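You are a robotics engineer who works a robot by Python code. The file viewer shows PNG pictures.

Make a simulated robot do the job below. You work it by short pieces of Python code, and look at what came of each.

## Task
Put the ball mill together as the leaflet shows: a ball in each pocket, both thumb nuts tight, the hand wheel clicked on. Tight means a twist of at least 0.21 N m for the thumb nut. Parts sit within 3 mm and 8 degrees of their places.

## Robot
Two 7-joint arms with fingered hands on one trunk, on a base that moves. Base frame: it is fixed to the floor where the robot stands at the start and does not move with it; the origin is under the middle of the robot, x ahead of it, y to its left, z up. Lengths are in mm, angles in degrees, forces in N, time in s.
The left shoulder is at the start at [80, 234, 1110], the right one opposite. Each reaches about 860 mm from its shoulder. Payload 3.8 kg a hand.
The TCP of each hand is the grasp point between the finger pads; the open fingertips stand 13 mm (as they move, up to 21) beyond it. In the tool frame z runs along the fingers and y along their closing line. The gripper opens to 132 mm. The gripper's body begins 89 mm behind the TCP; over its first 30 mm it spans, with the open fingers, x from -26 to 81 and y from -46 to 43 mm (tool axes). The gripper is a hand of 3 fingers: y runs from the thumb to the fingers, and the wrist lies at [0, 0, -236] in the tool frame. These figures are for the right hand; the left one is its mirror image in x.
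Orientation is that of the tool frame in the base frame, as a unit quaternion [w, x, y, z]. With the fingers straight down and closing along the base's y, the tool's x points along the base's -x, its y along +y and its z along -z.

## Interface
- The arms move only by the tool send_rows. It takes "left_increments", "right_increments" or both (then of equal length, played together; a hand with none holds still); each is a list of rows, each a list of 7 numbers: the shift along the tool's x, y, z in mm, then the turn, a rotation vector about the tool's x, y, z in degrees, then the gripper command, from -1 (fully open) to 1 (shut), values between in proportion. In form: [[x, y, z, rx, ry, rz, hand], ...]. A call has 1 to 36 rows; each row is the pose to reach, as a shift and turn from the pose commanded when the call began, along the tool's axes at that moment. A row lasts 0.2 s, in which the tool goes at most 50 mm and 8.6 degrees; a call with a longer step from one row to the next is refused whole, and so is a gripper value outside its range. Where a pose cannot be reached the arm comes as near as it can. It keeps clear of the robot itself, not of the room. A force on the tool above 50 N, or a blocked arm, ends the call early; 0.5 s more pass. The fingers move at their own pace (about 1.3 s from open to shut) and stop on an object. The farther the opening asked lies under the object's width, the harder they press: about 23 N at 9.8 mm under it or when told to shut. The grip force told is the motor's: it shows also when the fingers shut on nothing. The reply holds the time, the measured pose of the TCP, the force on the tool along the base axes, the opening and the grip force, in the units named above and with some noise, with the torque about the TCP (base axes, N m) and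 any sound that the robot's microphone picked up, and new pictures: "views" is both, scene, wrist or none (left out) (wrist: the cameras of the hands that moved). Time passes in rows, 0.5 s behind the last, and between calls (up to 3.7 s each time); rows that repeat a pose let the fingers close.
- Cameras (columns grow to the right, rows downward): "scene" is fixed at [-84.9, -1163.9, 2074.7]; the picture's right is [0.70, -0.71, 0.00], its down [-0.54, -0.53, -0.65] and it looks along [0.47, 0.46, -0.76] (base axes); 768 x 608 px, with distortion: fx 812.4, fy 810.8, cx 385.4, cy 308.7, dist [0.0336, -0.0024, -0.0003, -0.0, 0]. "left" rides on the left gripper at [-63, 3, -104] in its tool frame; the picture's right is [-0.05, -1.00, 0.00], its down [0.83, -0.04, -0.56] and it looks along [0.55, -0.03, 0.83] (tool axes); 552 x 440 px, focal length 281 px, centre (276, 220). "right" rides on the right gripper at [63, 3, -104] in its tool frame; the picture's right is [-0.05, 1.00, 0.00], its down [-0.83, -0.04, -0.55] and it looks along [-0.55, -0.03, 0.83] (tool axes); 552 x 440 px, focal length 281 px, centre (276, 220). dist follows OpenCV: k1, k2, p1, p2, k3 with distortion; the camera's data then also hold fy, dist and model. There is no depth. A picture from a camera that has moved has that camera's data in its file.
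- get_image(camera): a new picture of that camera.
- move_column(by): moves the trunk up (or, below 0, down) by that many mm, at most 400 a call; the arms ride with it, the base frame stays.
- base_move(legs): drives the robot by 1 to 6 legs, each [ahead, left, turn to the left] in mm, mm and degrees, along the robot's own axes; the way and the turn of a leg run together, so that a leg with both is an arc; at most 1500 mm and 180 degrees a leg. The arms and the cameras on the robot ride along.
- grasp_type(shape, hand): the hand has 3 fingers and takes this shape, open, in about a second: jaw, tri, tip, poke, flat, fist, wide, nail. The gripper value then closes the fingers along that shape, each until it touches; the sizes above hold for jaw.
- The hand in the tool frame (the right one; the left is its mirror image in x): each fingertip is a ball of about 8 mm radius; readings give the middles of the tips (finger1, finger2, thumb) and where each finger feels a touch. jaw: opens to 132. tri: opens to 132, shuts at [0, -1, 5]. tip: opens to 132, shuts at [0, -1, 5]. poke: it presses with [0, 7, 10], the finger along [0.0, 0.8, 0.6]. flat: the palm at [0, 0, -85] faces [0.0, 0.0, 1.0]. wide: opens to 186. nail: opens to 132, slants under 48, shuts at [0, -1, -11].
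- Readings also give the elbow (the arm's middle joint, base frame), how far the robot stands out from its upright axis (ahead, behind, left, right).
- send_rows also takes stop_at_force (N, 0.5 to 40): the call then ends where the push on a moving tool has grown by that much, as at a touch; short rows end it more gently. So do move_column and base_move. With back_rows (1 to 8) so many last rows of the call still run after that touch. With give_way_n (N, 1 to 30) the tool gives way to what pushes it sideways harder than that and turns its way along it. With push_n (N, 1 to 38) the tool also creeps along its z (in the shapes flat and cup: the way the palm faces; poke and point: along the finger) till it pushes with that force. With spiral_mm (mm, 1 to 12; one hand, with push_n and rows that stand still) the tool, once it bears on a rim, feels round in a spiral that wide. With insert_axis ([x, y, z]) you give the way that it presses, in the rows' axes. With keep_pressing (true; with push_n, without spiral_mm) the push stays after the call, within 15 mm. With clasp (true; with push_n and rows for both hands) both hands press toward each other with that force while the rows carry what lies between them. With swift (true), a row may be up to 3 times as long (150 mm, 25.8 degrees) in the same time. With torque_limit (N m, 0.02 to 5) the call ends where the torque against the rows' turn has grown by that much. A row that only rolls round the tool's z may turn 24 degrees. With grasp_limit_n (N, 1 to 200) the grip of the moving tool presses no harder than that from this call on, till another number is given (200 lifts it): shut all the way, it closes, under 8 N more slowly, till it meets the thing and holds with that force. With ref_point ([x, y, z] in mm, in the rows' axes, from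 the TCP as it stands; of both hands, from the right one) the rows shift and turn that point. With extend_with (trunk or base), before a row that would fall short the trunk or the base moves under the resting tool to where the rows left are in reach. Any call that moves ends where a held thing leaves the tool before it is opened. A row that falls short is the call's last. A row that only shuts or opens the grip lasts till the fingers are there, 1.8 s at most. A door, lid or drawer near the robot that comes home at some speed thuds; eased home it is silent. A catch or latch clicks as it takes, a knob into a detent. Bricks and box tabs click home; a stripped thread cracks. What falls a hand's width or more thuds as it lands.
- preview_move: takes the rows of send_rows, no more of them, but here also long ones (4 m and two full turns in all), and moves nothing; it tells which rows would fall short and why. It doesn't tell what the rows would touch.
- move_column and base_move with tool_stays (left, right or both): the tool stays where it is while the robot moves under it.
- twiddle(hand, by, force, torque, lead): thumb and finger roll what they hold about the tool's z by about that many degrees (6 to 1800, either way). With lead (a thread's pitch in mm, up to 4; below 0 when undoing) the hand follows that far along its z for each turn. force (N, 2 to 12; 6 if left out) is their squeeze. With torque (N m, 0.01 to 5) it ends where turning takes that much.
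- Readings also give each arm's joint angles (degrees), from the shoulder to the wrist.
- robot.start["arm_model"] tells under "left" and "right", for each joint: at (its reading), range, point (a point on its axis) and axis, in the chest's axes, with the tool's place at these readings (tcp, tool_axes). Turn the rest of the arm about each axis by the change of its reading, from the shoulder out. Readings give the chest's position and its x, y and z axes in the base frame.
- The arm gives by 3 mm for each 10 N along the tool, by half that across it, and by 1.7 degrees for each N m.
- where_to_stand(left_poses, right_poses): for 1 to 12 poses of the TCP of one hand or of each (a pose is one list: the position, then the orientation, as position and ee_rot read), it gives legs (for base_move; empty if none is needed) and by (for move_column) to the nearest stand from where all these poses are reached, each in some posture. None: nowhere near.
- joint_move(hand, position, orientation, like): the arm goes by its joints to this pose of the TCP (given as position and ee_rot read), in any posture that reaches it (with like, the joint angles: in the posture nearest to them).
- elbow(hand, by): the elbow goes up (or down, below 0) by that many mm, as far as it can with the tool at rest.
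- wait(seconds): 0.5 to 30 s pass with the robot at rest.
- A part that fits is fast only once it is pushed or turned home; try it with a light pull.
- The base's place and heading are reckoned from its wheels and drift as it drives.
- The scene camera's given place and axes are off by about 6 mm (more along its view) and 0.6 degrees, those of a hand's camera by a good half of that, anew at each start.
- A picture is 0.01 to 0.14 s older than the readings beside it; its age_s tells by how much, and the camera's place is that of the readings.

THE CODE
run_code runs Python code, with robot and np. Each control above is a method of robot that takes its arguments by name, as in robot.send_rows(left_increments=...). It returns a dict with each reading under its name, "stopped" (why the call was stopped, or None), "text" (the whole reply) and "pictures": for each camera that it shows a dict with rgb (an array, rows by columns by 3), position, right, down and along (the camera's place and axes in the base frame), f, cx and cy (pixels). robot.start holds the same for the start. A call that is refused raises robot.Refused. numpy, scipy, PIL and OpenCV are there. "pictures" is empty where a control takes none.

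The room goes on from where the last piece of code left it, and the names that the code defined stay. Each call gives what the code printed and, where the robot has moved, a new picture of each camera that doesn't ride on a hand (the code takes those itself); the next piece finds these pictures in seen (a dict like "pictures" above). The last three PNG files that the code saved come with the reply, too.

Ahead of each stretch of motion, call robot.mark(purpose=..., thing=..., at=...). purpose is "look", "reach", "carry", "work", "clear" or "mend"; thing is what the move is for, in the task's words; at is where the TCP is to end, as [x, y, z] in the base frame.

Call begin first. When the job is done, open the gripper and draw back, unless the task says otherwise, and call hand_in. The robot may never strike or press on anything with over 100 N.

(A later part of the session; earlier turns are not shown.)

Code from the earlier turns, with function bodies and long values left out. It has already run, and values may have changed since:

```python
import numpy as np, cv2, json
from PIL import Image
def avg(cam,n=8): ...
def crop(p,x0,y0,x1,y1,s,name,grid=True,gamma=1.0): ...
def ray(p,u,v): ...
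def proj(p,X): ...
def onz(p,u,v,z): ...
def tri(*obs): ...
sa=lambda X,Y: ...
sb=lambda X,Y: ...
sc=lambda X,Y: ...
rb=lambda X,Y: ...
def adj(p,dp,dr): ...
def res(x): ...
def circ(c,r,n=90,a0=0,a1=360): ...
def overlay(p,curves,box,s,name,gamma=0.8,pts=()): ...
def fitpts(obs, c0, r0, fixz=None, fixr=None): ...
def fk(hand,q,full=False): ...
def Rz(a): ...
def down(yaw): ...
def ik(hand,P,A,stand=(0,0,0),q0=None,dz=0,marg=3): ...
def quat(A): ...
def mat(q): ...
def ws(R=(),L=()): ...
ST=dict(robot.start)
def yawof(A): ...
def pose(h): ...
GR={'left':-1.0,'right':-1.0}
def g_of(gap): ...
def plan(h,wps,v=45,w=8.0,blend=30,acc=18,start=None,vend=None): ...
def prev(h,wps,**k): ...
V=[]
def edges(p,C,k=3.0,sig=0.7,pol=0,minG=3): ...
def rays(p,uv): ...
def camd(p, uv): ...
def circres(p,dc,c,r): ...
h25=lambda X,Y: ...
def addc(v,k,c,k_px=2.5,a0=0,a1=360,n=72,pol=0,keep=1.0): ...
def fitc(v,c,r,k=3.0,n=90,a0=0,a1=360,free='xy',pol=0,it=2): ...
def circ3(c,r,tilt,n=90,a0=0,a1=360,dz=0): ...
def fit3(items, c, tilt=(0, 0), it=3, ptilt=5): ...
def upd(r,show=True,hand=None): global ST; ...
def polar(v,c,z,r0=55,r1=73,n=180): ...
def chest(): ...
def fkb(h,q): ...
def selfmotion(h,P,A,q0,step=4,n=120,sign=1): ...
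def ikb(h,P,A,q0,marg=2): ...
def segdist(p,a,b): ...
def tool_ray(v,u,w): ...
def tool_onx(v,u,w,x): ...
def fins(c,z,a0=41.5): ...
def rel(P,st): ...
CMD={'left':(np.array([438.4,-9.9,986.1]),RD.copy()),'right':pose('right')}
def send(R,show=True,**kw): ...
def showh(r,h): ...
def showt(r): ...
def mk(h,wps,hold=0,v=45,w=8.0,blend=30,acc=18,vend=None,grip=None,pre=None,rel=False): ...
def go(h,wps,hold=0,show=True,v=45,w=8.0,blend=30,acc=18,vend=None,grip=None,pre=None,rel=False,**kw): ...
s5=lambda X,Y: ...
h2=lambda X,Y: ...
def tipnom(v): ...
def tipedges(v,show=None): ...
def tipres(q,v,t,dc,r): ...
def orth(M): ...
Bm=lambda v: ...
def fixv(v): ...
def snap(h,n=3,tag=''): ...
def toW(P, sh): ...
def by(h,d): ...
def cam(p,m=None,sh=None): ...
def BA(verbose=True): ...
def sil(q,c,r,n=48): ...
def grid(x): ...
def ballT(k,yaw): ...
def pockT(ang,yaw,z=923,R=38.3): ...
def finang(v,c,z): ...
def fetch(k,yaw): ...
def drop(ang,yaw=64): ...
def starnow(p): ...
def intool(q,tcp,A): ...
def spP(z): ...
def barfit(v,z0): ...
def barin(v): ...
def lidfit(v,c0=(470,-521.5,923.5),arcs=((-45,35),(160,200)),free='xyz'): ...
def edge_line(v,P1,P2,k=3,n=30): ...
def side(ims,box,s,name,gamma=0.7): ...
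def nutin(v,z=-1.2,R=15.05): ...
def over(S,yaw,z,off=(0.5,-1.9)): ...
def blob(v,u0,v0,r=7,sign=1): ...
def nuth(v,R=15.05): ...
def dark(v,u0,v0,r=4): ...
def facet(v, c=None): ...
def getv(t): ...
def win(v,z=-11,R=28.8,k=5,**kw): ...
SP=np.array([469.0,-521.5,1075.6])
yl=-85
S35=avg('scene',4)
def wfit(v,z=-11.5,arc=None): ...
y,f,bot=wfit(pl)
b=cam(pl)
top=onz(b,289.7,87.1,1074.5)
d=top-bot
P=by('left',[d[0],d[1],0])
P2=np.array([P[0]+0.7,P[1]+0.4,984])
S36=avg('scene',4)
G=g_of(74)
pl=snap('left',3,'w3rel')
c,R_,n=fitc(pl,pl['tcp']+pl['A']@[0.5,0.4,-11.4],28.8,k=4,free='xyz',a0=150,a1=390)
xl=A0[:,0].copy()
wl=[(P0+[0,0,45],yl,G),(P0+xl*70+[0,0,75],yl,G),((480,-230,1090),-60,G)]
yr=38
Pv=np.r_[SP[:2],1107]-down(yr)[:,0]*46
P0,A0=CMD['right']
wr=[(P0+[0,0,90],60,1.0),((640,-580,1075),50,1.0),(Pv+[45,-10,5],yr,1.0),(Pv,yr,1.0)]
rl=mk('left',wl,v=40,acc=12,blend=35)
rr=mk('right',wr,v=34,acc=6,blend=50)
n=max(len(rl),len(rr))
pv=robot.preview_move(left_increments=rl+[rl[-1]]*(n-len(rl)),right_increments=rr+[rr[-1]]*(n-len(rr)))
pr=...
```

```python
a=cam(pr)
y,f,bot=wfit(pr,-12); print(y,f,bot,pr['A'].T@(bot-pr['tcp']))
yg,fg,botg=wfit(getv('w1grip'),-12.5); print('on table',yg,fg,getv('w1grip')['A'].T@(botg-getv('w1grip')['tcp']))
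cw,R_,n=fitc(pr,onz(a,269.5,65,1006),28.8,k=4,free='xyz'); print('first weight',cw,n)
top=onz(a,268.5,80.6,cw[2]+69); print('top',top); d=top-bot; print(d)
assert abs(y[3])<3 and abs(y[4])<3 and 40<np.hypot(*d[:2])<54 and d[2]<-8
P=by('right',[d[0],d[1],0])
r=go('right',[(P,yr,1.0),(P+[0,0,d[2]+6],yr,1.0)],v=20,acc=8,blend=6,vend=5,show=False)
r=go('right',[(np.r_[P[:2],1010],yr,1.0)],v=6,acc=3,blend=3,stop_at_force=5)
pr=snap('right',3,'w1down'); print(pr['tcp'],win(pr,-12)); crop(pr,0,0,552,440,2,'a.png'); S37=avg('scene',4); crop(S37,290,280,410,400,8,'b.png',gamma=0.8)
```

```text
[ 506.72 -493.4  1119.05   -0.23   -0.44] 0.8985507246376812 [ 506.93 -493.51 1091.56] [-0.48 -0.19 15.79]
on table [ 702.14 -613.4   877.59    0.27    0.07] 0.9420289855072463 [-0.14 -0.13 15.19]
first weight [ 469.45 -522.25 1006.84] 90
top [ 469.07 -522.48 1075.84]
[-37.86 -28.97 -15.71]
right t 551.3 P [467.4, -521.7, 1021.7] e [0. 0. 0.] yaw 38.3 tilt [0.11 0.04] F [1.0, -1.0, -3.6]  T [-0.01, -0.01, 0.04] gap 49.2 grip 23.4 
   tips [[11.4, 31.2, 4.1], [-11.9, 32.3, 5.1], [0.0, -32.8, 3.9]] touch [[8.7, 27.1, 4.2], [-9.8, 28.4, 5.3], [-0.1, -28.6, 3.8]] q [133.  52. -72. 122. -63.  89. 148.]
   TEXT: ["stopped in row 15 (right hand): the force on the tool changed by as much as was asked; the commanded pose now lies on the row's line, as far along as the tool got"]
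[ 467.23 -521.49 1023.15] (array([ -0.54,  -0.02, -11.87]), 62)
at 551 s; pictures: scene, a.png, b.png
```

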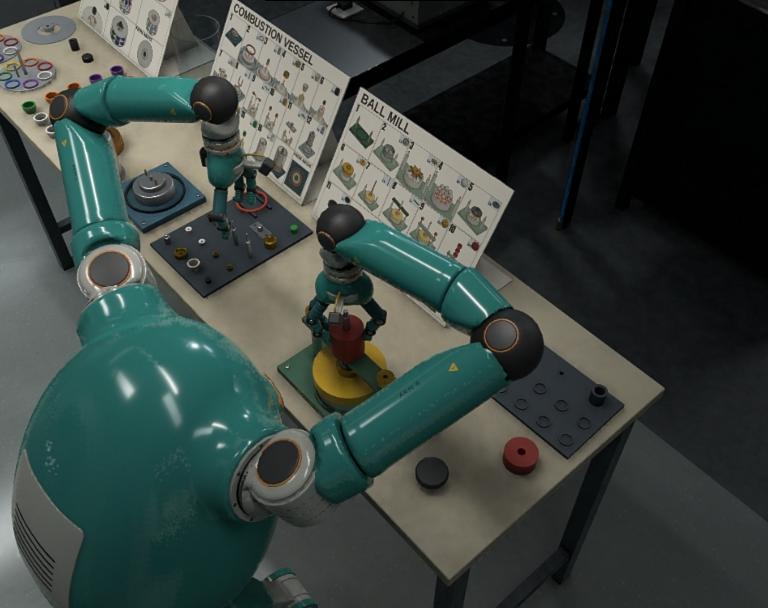

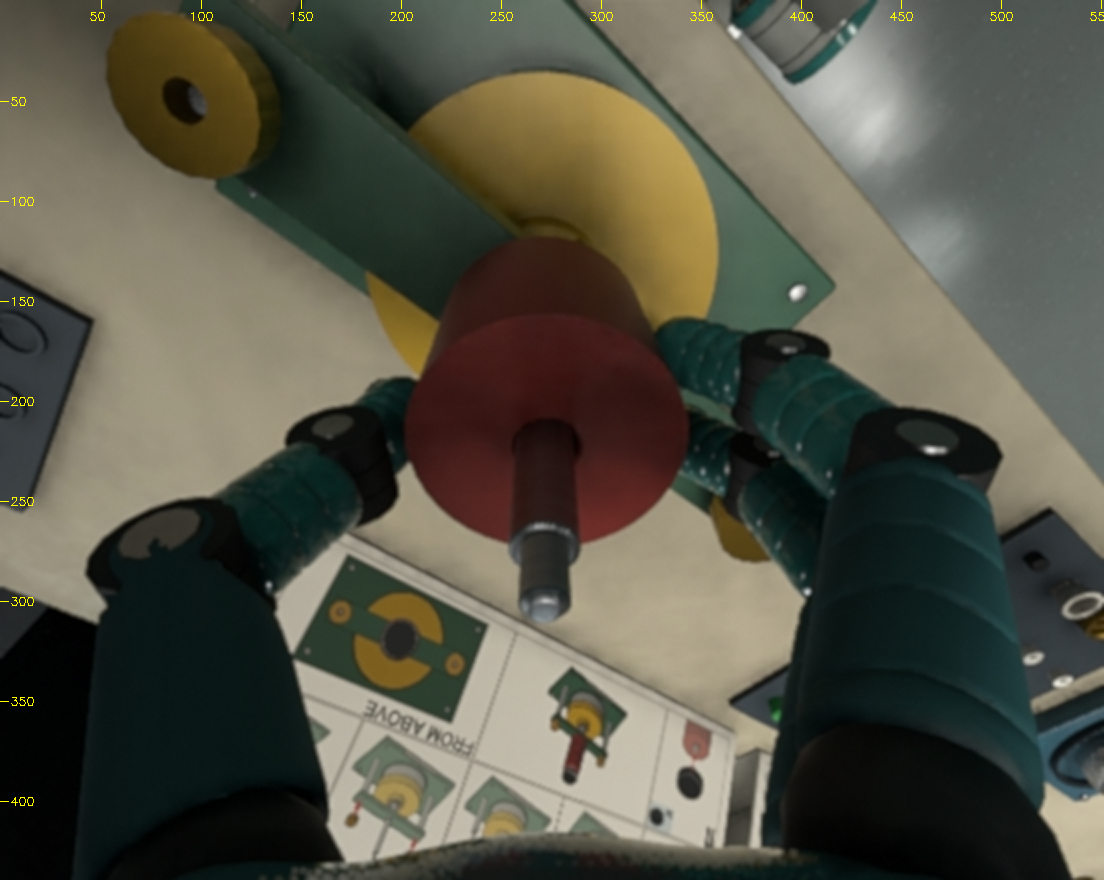

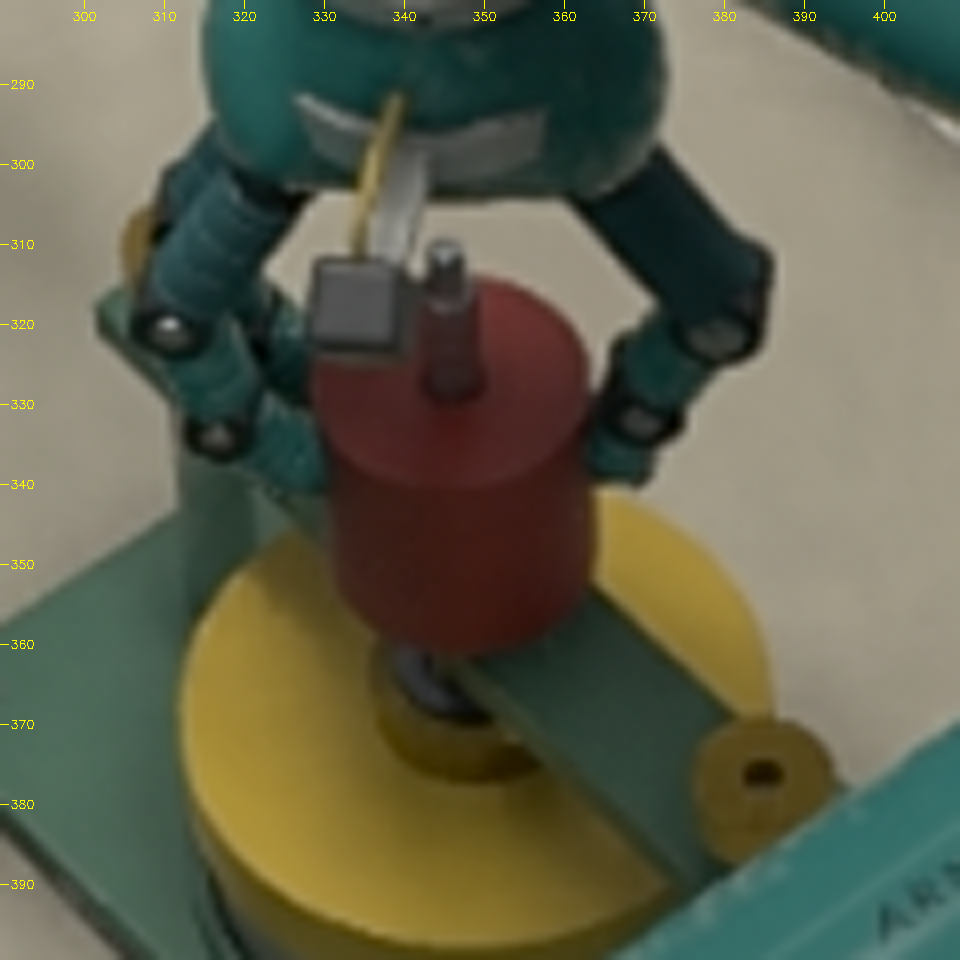

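```python
s=cam(S35); print([onz(s,*p,856).round() for p in ((482,387),(566,456),(622,405),(539,342))])
robot.mark(purpose='clear',thing='weight',at=[468,-522,1100])
r=send({'right':[[0,0,0.5,0,0,0,1.0],[0,0,0.5,0,0,0,G]]},show=False)
P0,A0=CMD['right']; W2=np.array([574.5,-828.8,876.6]); y2=35
wr=[(P0+[0,0,95],yr,G),((540,-640,1100),37,G),((W2[0],W2[1]+15,985),y2,G),((W2[0],W2[1],950),y2,G),((W2[0],W2[1],915),y2,G)]
rows=mk('right',wr+[((W2[0],W2[1],866),y2,G)],acc=12,blend=30); pv=robot.preview_move(right_increments=rows); print(pv['text'])
if 'every row is in reach' in pv['text']:
    robot.mark(purpose='reach',thing='weight',at=[574.5,-828.8,866])
    r=go('right',wr,acc=12,blend=30)
    pr=snap('right',3,'w2hover'); crop(pr,0,0,552,440,2,'a.png'); a=cam(pr)
    c1,R_,n=fitc(pr,W2,28.8,k=7,free='xyz'); c1,R_,n=fitc(pr,c1,28.8,k=3,free='xyz'); print('w2',c1,n,pr['tcp'],pr['A'].T@(c1-pr['tcp']))
```

```text
[array([ 642., -684.,  856.]), array([ 634., -878.,  856.]), array([ 788., -886.,  856.]), array([ 798., -693.,  856.])]
every row is in reach
right fingertips at the last pose, as now bent (base frame): [[539.0, -800.0, 861.0], [559.0, -786.0, 861.0], [601.0, -867.0, 861.0]]
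right t 556.1 P [575.5, -828.8, 913.7] e [ 1.   0.  -1.3] yaw 35.3 tilt [-0.32  0.26] F [0.6, -0.4, 0.6]  T [0.01, -0.03, -0.04] gap 72.6 grip 0.0 
   tips [[12.0, 45.1, 5.7], [-12.0, 44.7, 4.1], [-0.4, -45.5, 3.4]] touch None q [104.  92. -75. 113. -78.  85.  95.]
w2 [ 572.   -828.84  874.67] 85 [ 572.98 -829.62  913.39] [ 0.17  0.9  38.72]
at 556 s; pictures: scene, a.png
```

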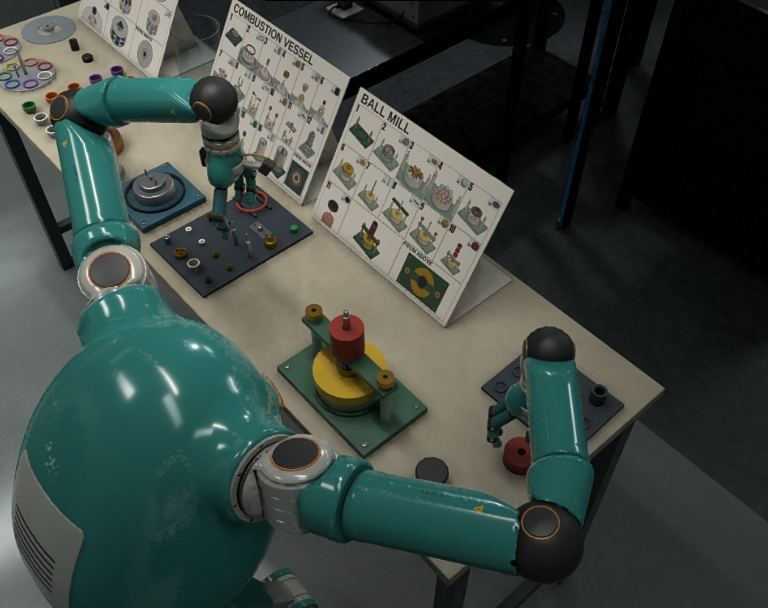

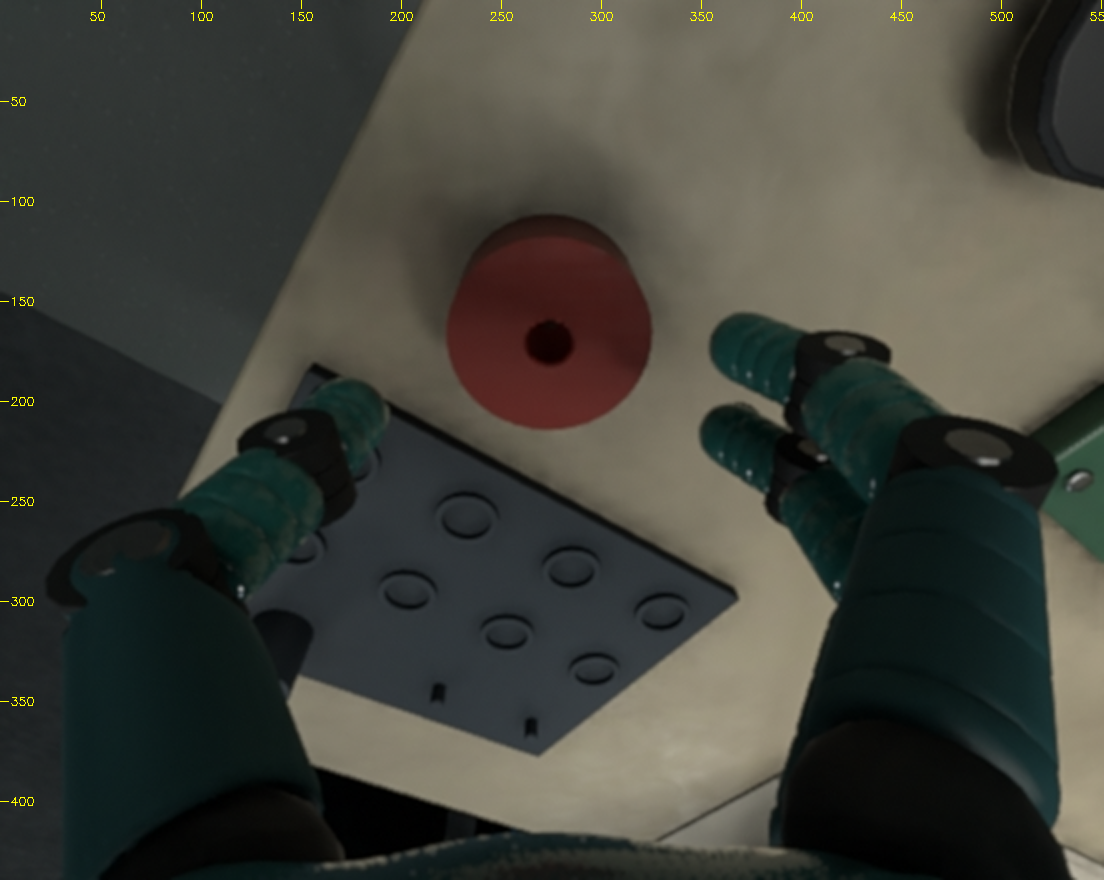

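```python
R2=CMD['right'][0]+np.r_[(c1-pr['tcp'])[:2],-50.0]
r=go('right',[((R2[0],R2[1],905),y2,G),(R2,y2,G)],v=14,acc=5,blend=8,grip=1.0)
pr=snap('right',3,'w2grip'); wt=win(pr,-11.5); print(wt); crop(pr,0,0,552,440,2,'b.png',gamma=0.7)
P0,A0=CMD['right']; Pv=np.r_[SP[:2],1107]-down(yr)[:,0]*46
wr=[(P0+[0,0,90],y2,1.0),((572,-700,1085),37,1.0),(Pv+[40,-55,5],yr,1.0),(Pv,yr,1.0)]
rows=mk('right',wr,v=36,acc=7,blend=50); pv=robot.preview_move(right_increments=rows); print(pv['text'])
if 'every row is in reach' in pv['text'] and all(t is not None for t in ST['right_touch']) and np.hypot(*wt[0][:2])<2.5:
    robot.mark(purpose='carry',thing='weight',at=[469.0,-521.5,1049])
    r=send({'right':rows})
    pr=snap('right',3,'w2near'); print(win(pr,-11),pr['tcp']); crop(pr,0,0,552,440,2,'a.png')
```

```text
right t 559.3 P [574.4, -827.2, 864.2] e [ 0.9  0.8 -0.8] yaw 35.3 tilt [-0.21  0.29] F [0.1, -0.7, 0.1]  T [0.05, 0.03, 0.01] gap 50.4 grip 23.1 
   tips [[12.1, 31.1, 5.0], [-12.2, 33.1, 5.2], [0.8, -34.7, 4.1]] touch [[9.2, 25.9, 4.6], [-11.0, 27.0, 5.1], [-0.3, -29.1, 3.8]] q [100.  91. -80. 114. -83.  78.  97.]
(array([  1.04,  -1.33, -13.4 ]), 83)
every row is in reach
right fingertips at the last pose, as now bent (base frame): [[477.0, -477.0, 1103.0], [496.0, -461.0, 1103.0], [527.0, -521.0, 1103.0]]
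right t 563.8 P [505.5, -493.4, 1108.1] e [ 0.3 -0.2  1.1] yaw 38.2 tilt [-0.22  0.29] F [-0.6, 0.8, -5.4]  T [-0.02, 0.0, -0.01] gap 49.5 grip 23.3 
   tips [[12.1, 31.1, 5.0], [-12.2, 33.1, 5.2], [-0.3, -33.4, 3.9]] touch [[9.8, 25.7, 5.1], [-11.1, 25.7, 5.0], [-1.1, -28.8, 4.0]] q [139.  46. -68. 102. -58. 100. 140.]
(array([  0.35,  -0.6 , -13.11]), 71) [ 505.58 -493.13 1107.15]
at 564 s; pictures: scene, b.png, a.png
```

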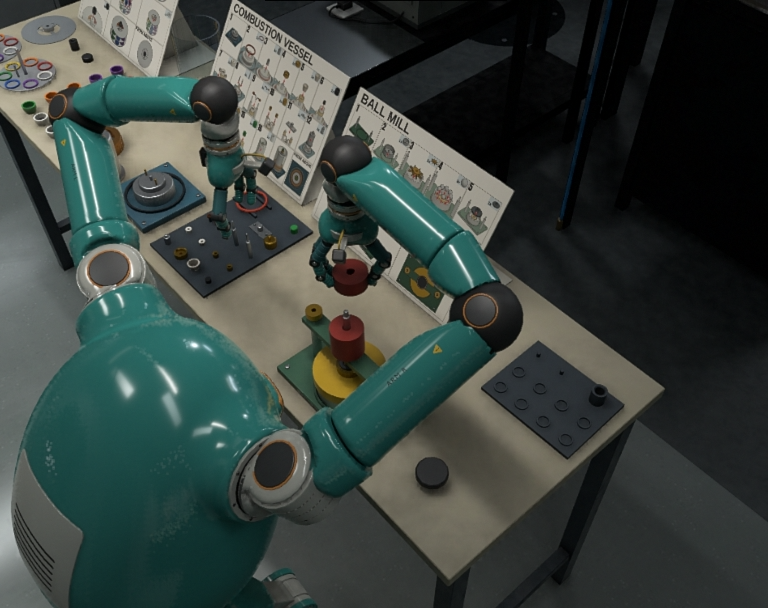

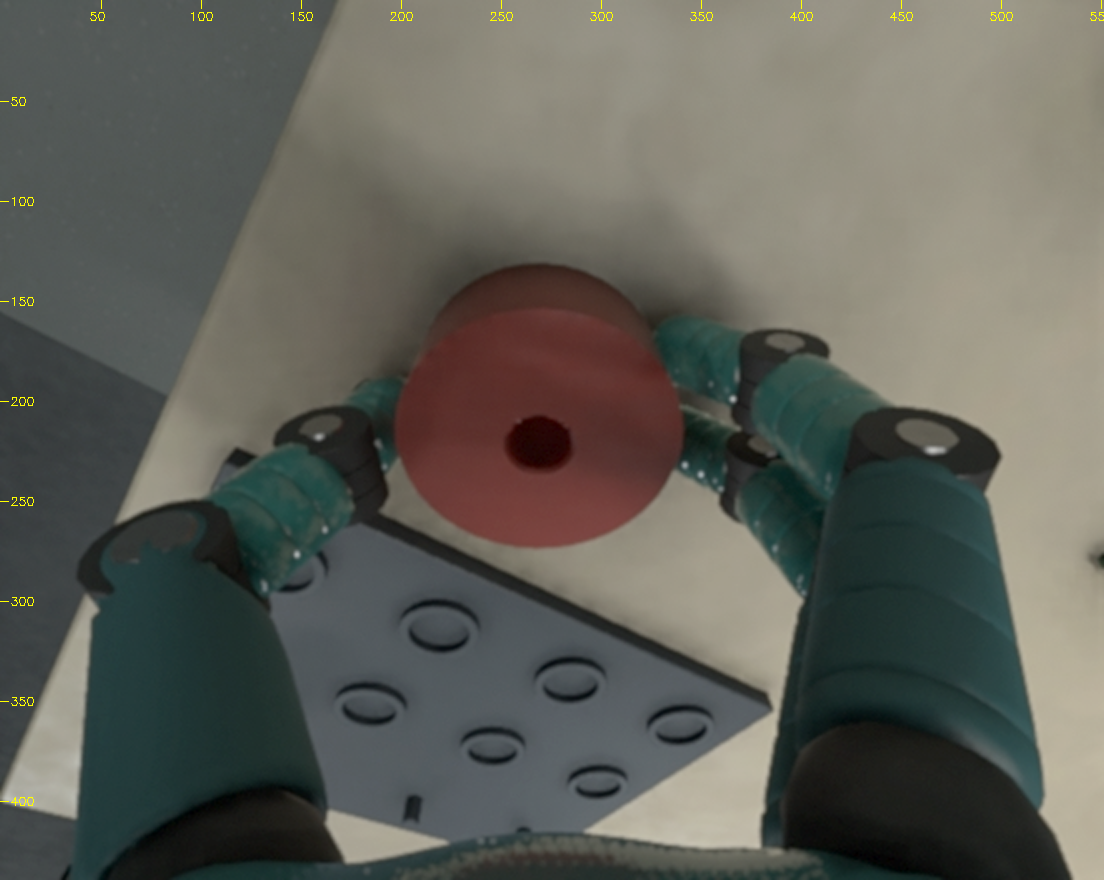

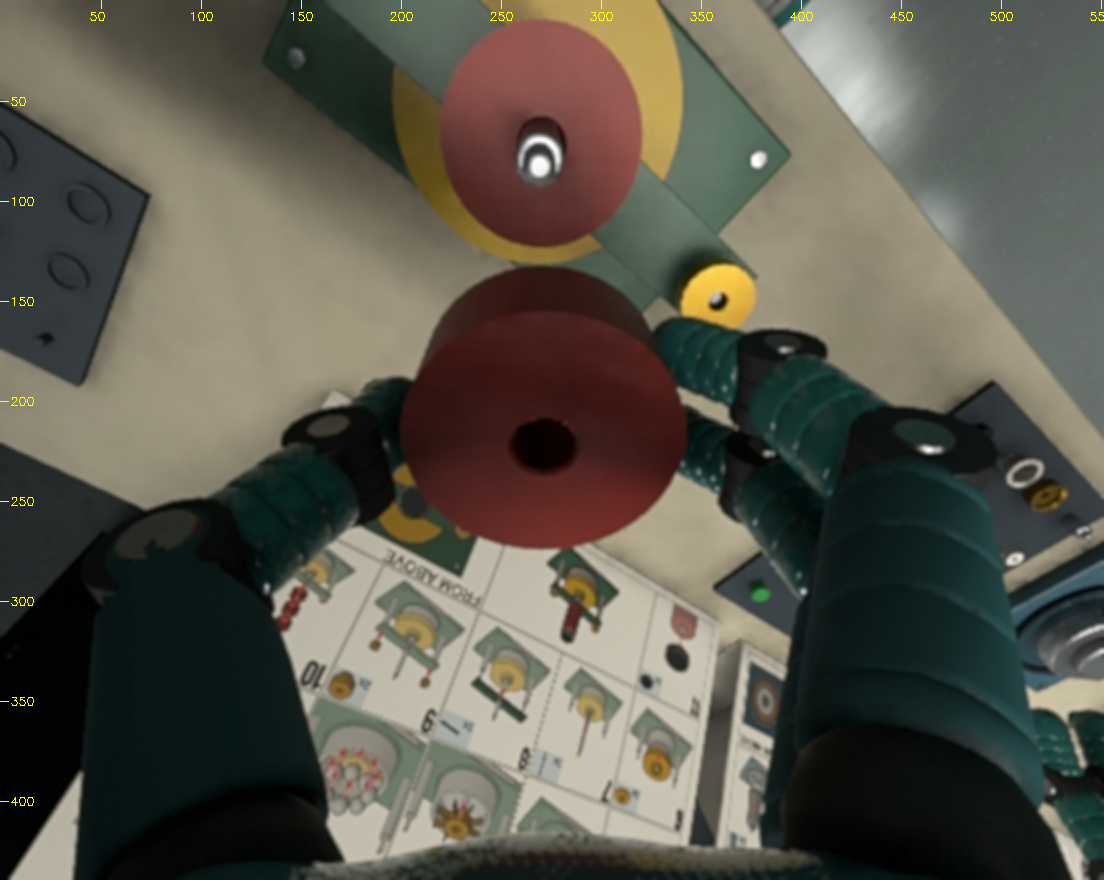

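```python
a=cam(pr)
y,f,bot=wfit(pr,-13); print(y,f,bot,pr['A'].T@(bot-pr['tcp']))
cw,R_,n=fitc(pr,onz(a,271,69,1034),28.8,k=4,free='xyz'); print('second weight',cw,n)
uv=blob(pr,269.5,82.5,6); top=onz(a,*uv,cw[2]+41.5); print('top',uv,top); d=top-bot; print(d)
assert abs(y[3])<3 and abs(y[4])<3 and 40<np.hypot(*d[:2])<54 and d[2]<-8
P=by('right',[d[0],d[1],0])
r=go('right',[(P,yr,1.0),(P+[0,0,d[2]+6],yr,1.0)],v=20,acc=8,blend=6,vend=5,show=False)
r=go('right',[(np.r_[P[:2],1038],yr,1.0)],v=6,acc=3,blend=3,stop_at_force=5)
pr=snap('right',3,'w2down'); print(pr['tcp'],win(pr,-13)); crop(pr,0,0,552,440,2,'a.png'); S38=avg('scene',4); crop(S38,290,270,410,390,8,'b.png',gamma=0.8)
```

```text
[ 505.78 -493.73 1120.01    0.01   -0.44] 0.8759124087591241 [ 505.99 -493.73 1092.51] [ 0.06 -0.82 14.64]
second weight [ 468.24 -520.27 1033.9 ] 90
top (np.float64(269.9131798526098), np.float64(83.23649430537792)) [ 468.54 -520.52 1075.4 ]
[-37.45 -26.8  -17.11]
right t 568.1 P [468.4, -520.3, 1049.7] e [0. 0. 0.] yaw 37.9 tilt [-0.37  0.36] F [0.8, -1.1, -4.5]  T [0.0, 0.0, -0.03] gap 49.5 grip 23.2 
   tips [[12.1, 31.1, 5.0], [-12.2, 33.1, 5.2], [-0.3, -33.4, 3.9]] touch [[10.0, 25.5, 5.0], [-11.4, 26.3, 4.5], [-1.4, -29.0, 3.7]] q [134.  52. -69. 119. -60.  93. 148.]
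   TEXT: ["stopped in row 10 (right hand): the force on the tool changed by as much as was asked; the commanded pose now lies on the row's line, as far along as the tool got"]
[ 467.52 -520.87 1049.13] (array([  0.15,  -0.56, -12.98]), 79)
at 568 s; pictures: scene, a.png, b.png
```

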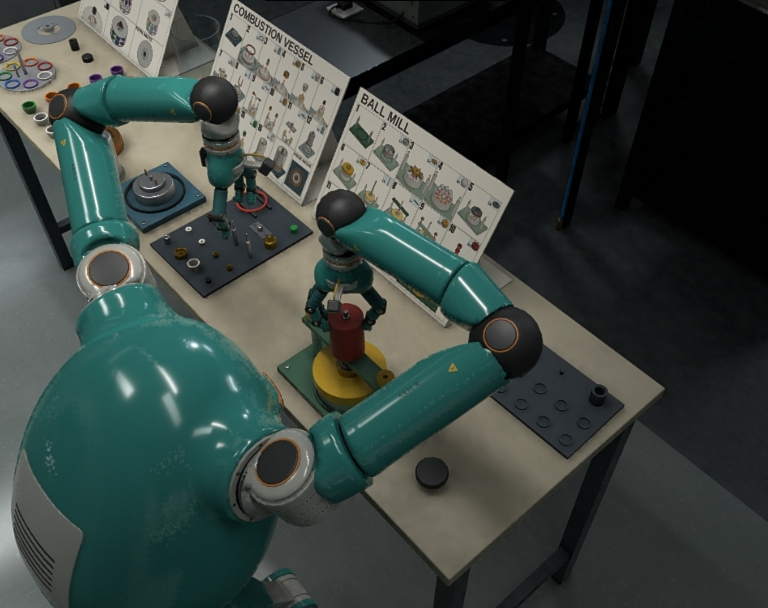

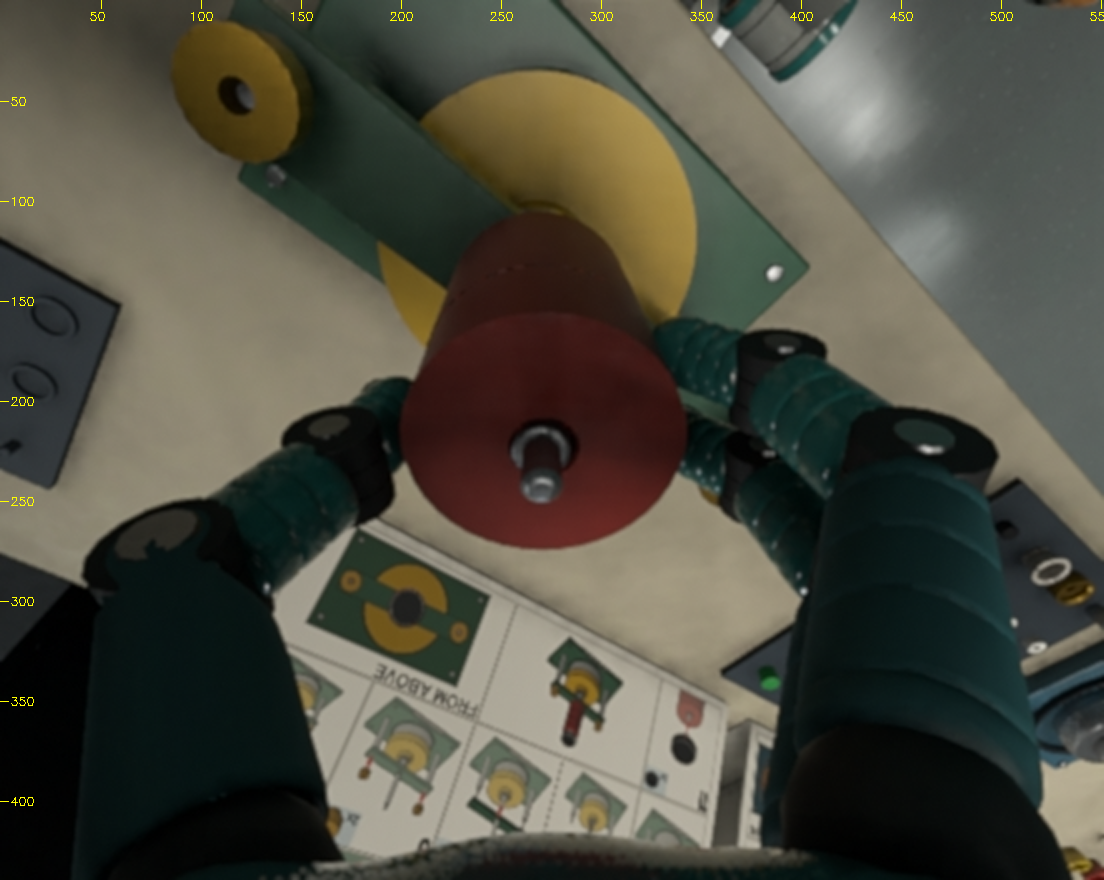

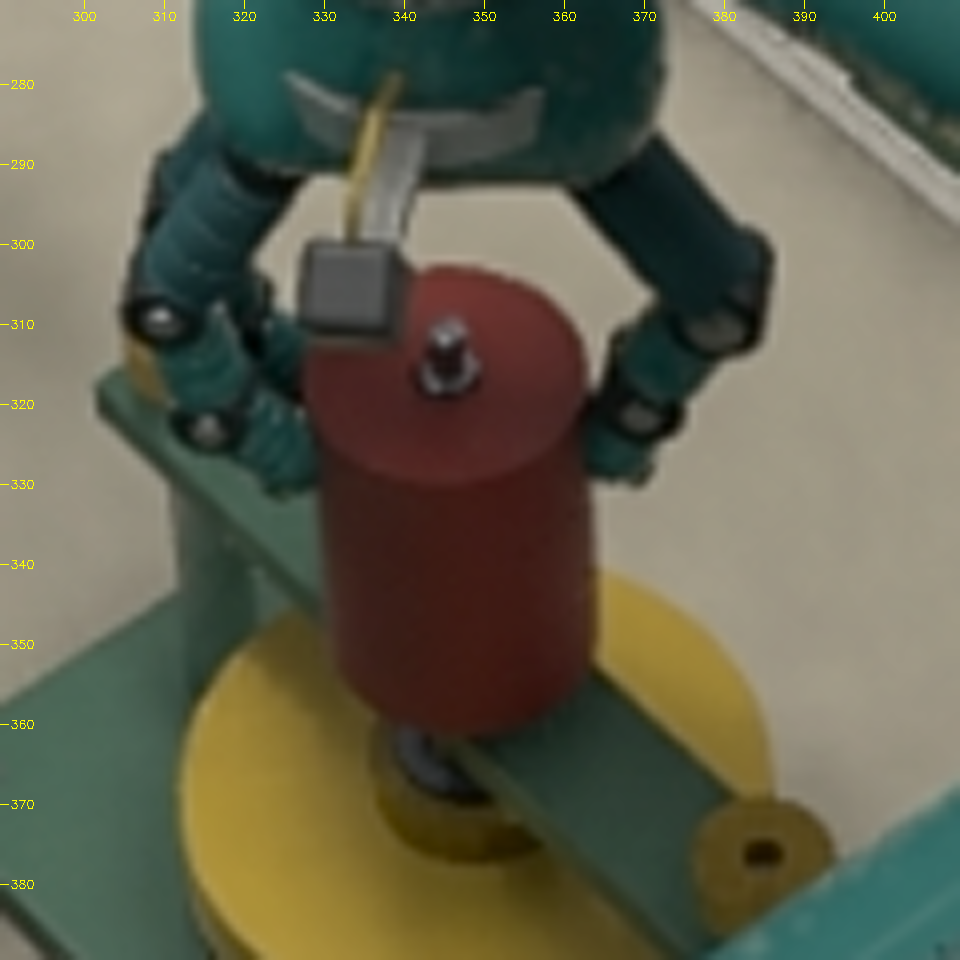

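```python
tiles=[]
for v in V:
    if 'hand' not in v: continue
    q=cam(v); X=np.array([441,-746,872.])
    if (X-q['position'])@q['along']<50: continue
    u=proj(q,X); dd=X-q['position']; 
    if -20<u[0]<572 and -20<u[1]<420:
        print(v['tag'],u.round(),np.linalg.norm(dd).round(),np.degrees(np.arctan2(np.hypot(*dd[:2]),-dd[2])).round())
        x0=int(np.clip(u[0]-60,0,432)); y0=int(np.clip(u[1]-60,0,320))
        t=cv2.resize((255*(v['rgb'][y0:y0+120,x0:x0+120]/255.)**0.5).astype(np.uint8),None,fx=3,fy=3,interpolation=cv2.INTER_CUBIC); cv2.putText(t,v['tag']+' %d %d'%(x0,y0),(5,15),0,0.5,(255,255,0),1); tiles.append(t)
while len(tiles)%4: tiles.append(np.zeros_like(tiles[0]))
Image.fromarray(np.concatenate([np.concatenate(tiles[i:i+4],1) for i in range(0,min(len(tiles),16),4)],0)).save('a.png')
pr=snap('right',8,'w2down'); crop(pr,255,305,365,405,9,'b.png',gamma=0.7)
for yw in (20,40,70):
    poses=[[441,-746,880]+list(quat(down(yw))),[441,-746,960]+list(quat(down(yw))),[469,-521,1090]+list(quat(down(yw+20)))]
    w=robot.where_to_stand(right_poses=[[float(x) for x in p] for p in poses]); print(yw,w['text'] if isinstance(w,dict) else w)
    prev('right',[(by('right',[0,0,60]),38,1),((470,-720,1080),yw,1),((441,-746,960),yw,1),((441,-746,880),yw,1)])
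```

```text
start [ 60. 222.] 530.0 49.0
B1 [468.  18.] 340.0 29.0
nut2t1 [111.  14.] 252.0 26.0
nut2t2 [101.  66.] 257.0 29.0
nut2off [104.  71.] 258.0 29.0
nut2re [438.  22.] 250.0 26.0
nut2g [436.  18.] 250.0 26.0
20 legs: []
by: 0.0
13 rows: every row is in reach
right fingertips at the last pose, as now bent (base frame): [[420.0, -722.0, 875.0], [442.0, -713.0, 875.0], [453.0, -779.0, 876.0]]
40 legs: []
by: 0.0
13 rows: every row is in reach
right fingertips at the last pose, as now bent (base frame): [[413.0, -731.0, 875.0], [430.0, -715.0, 875.0], [464.0, -773.0, 876.0]]
70 legs: []
by: 0.0
13 rows: every row is in reach
right fingertips at the last pose, as now bent (base frame): [[408.0, -748.0, 875.0], [416.0, -725.0, 875.0], [474.0, -759.0, 876.0]]
at 568 s; pictures: scene, a.png, b.png
```

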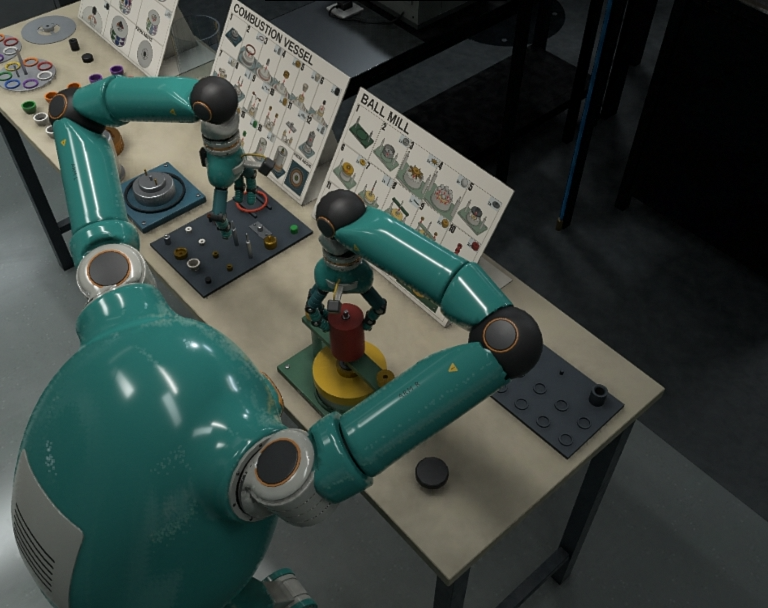

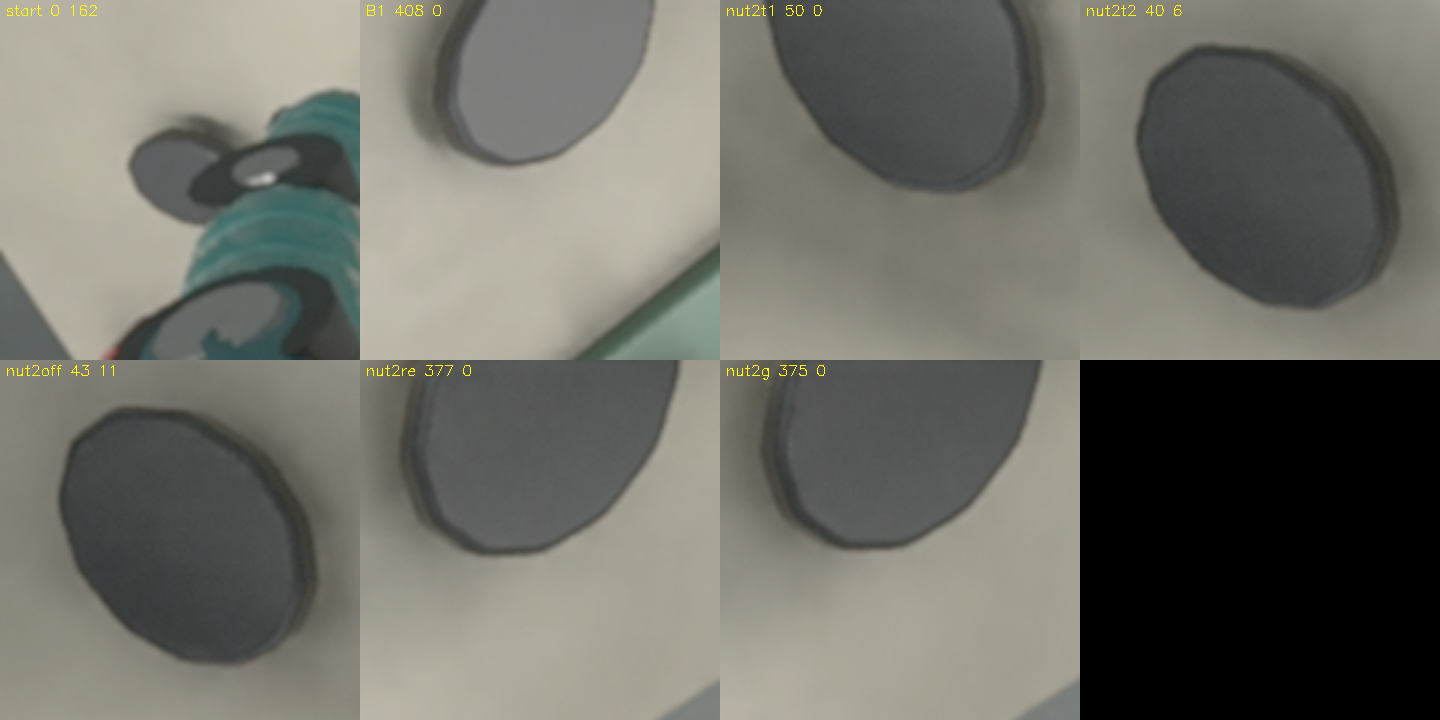

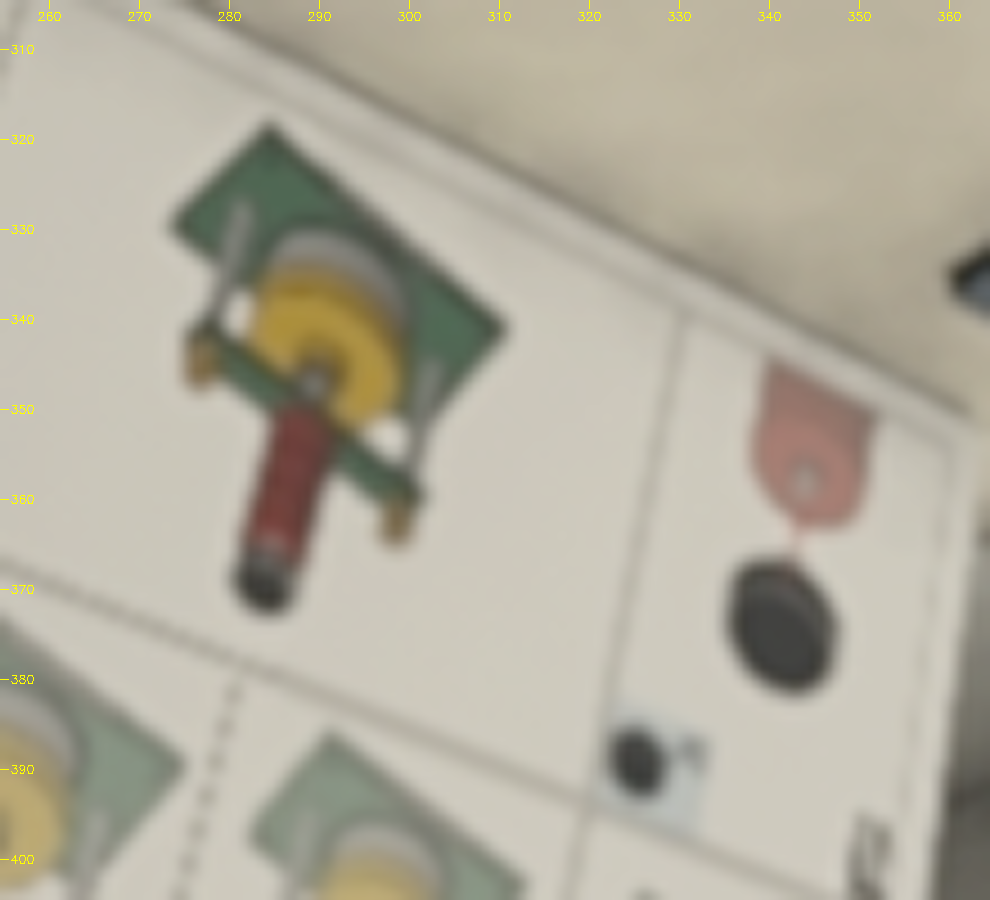

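```python
v1=getv('nut2off'); v2=getv('nut2re'); v3=getv('w2hover'); v4=getv('nut2t2')
for z in (868,872,876,880,884):
    out=[]
    for v,a0,a1 in ((v1,180,360),(v4,180,360),(v2,150,250),(S35,-40,130)):
        try:
            c0=onz(cam(v),*{id(v1):(103.5,70),id(v4):(101,63),id(v2):(440,14),id(S35):(432,471)}[id(v)],z)
            c,R_,n=fitc(v,c0,26,k=5,free='xyr') if v is not v2 else fitc(v,c0,26,k=6,free='xy',a0=60,a1=250)
            out.append((c[:2].round(1),R_,n))
        except Exception as e: out.append(str(e))
    print(z,out)
crop(v1,50,15,160,125,9,'a.png',gamma=0.45); crop(v3,470,0,552,110,9,'b.png',gamma=0.45)
S38=avg('scene',12); crop(S38,405,448,460,500,18,'c.png',gamma=0.45)
```

```text
868 [(array([ 443.6, -748.6]), 27.1, 54), (array([ 443.8, -748.7]), 27.1, 56), (array([ 439.4, -748.9]), 26.0, 68), (array([ 446.9, -739.7]), 27.26, 42)]
872 [(array([ 442.5, -746.7]), 26.63, 58), (array([ 442.7, -746.8]), 26.63, 55), (array([ 441.1, -747.7]), 26.0, 71), (array([ 445., -741.]), 27.16, 42)]
876 [(array([ 440.8, -743.4]), 27.14, 62), (array([ 441.2, -741.7]), 28.74, 47), (array([ 442.8, -746.1]), 26.0, 58), (array([ 443.2, -742.4]), 27.07, 43)]
880 [(array([ 439.7, -741.6]), 26.61, 60), (array([ 439.6, -739.9]), 28.11, 44), (array([ 444.6, -744.1]), 26.0, 58), (array([ 441.4, -743.7]), 27.01, 43)]
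884 [(array([ 438.5, -739.8]), 26.12, 60), (array([ 437.9, -738.5]), 27.5, 50), (array([ 446.4, -742.3]), 26.0, 74), (array([ 439.7, -745.2]), 26.89, 41)]
at 568 s; pictures: a.png, b.png, c.png
```

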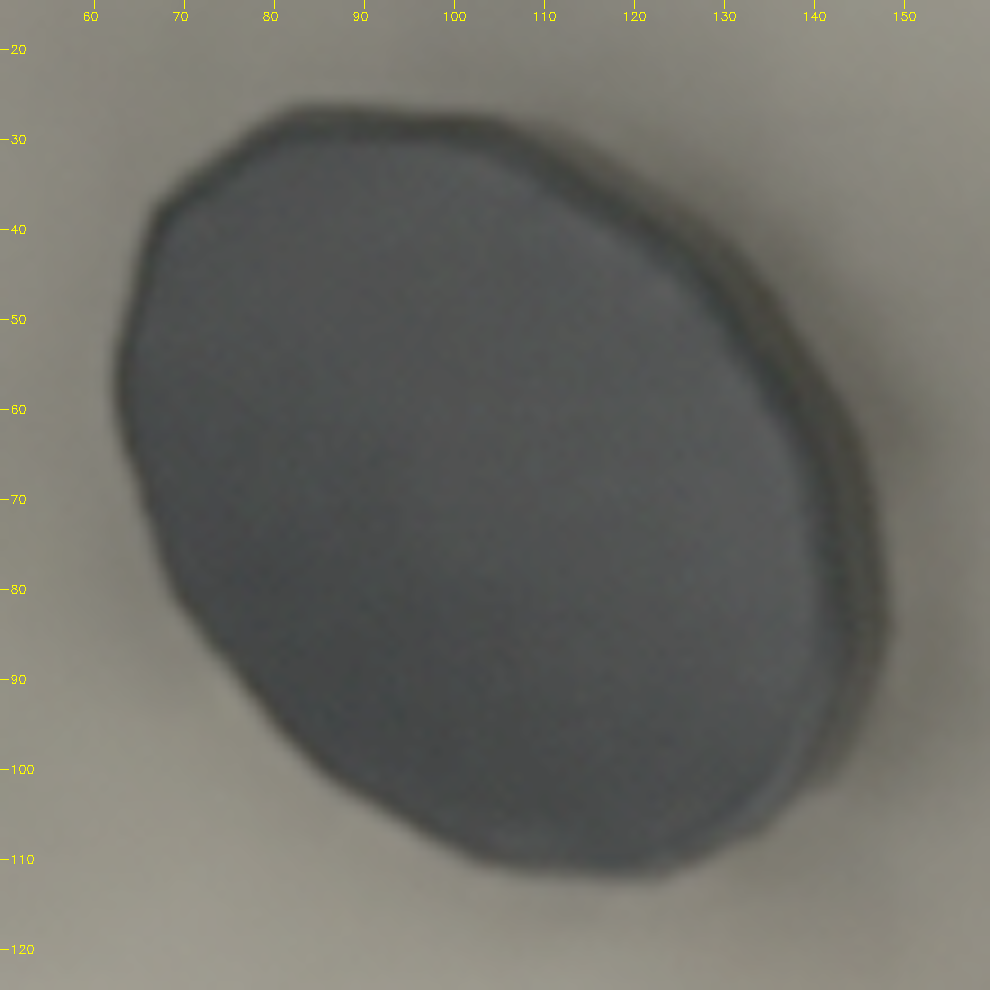

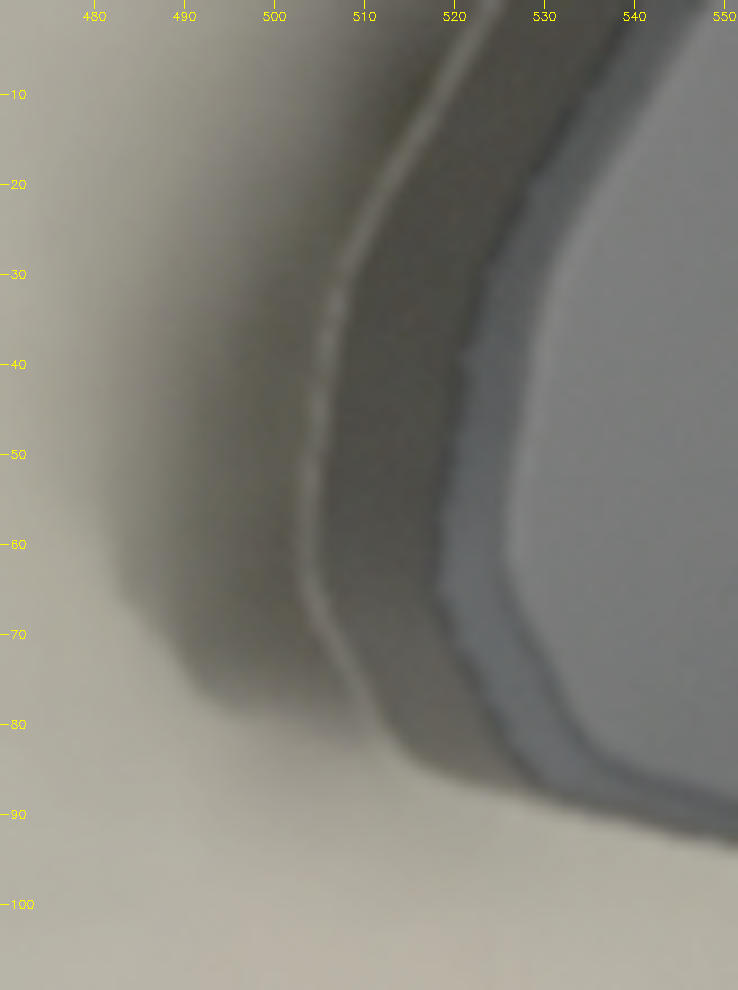

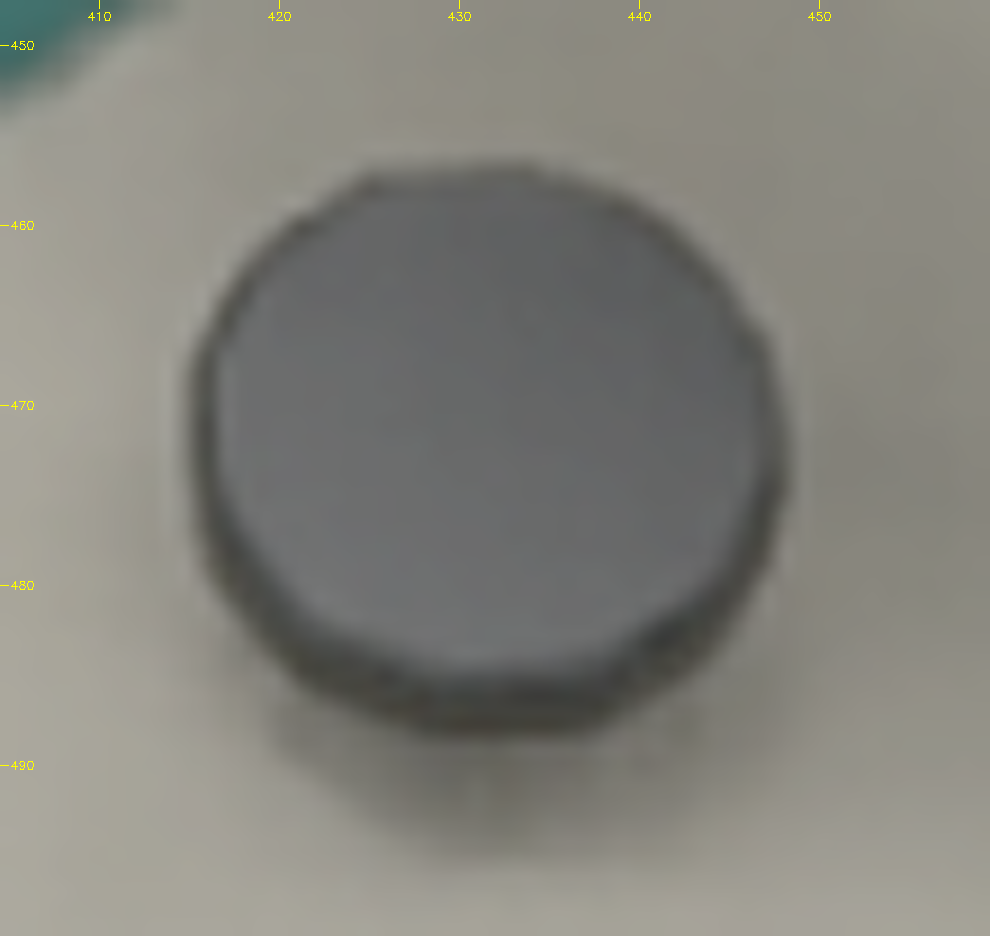

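```python
WH=np.array([442.0,-746.5,874.0]); yh=45
q=np.array(ST['right_joint angles'])
for P in ((470,-600,1105),(470,-700,1060),(450,-740,980),(442,-746.5,915),(442,-746.5,872)):
    e,q=ikb('right',P,down(yh),q); print(P,round(e,1),q.round())
robot.mark(purpose='clear',thing='weight',at=[468,-521,1105])
r=send({'right':[[0,0,0.5,0,0,0,1.0],[0,0,0.5,0,0,0,G]]},show=False)
P0,A0=CMD['right']; Gw=g_of(70)
wr=[(P0+[0,0,65],yr,G),((480,-680,1095),42,Gw),((WH[0]+8,WH[1]+3,975),yh,Gw),((WH[0],WH[1],945),yh,Gw),((WH[0],WH[1],912),yh,Gw)]
rows=mk('right',wr+[((WH[0],WH[1],870),yh,Gw)],acc=12,blend=30); pv=robot.preview_move(right_increments=rows); print(pv['text'])
if 'every row is in reach' in pv['text']:
    robot.mark(purpose='reach',thing='hand wheel',at=[442.0,-746.5,873])
    r=go('right',wr,acc=12,blend=30)
    pr=snap('right',4,'whhover'); crop(pr,0,0,552,440,2,'a.png',gamma=0.7); crop(pr,210,100,340,230,8,'b.png',gamma=0.5); print(pr['tcp'])
```

```text
(470, -600, 1105) 0.0 [134.  65. -62. 119. -53. 102. 132.]
(470, -700, 1060) 0.0 [124.  85. -62. 128. -57. 101. 118.]
(450, -740, 980) 0.0 [114.  96. -67. 140. -66.  90. 112.]
(442, -746.5, 915) 2.6 [ 59.  73. -12. 142. -81. 113. 118.]
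(442, -746.5, 872) 5.7 [ 51.  69. -13. 142. -91. 113. 115.]
every row is in reach
right fingertips at the last pose, as now bent (base frame): [[403.0, -725.0, 865.0], [419.0, -707.0, 865.0], [475.0, -780.0, 866.0]]
right t 572.6 P [442.6, -747.9, 912.6] e [ 0.6 -1.4  0.6] yaw 45.0 tilt [ 0.3  -0.12] F [-0.6, 0.3, -1.2]  T [0.0, -0.01, -0.02] gap 68.8 grip 0.1 
   tips [[11.7, 42.5, 5.7], [-12.1, 42.8, 4.9], [-0.2, -44.5, 4.4]] touch None q [ 80.  93. -45. 144. -79.  89. 114.]
[ 442.98 -748.23  912.16]
at 573 s; pictures: scene, a.png, b.png
```

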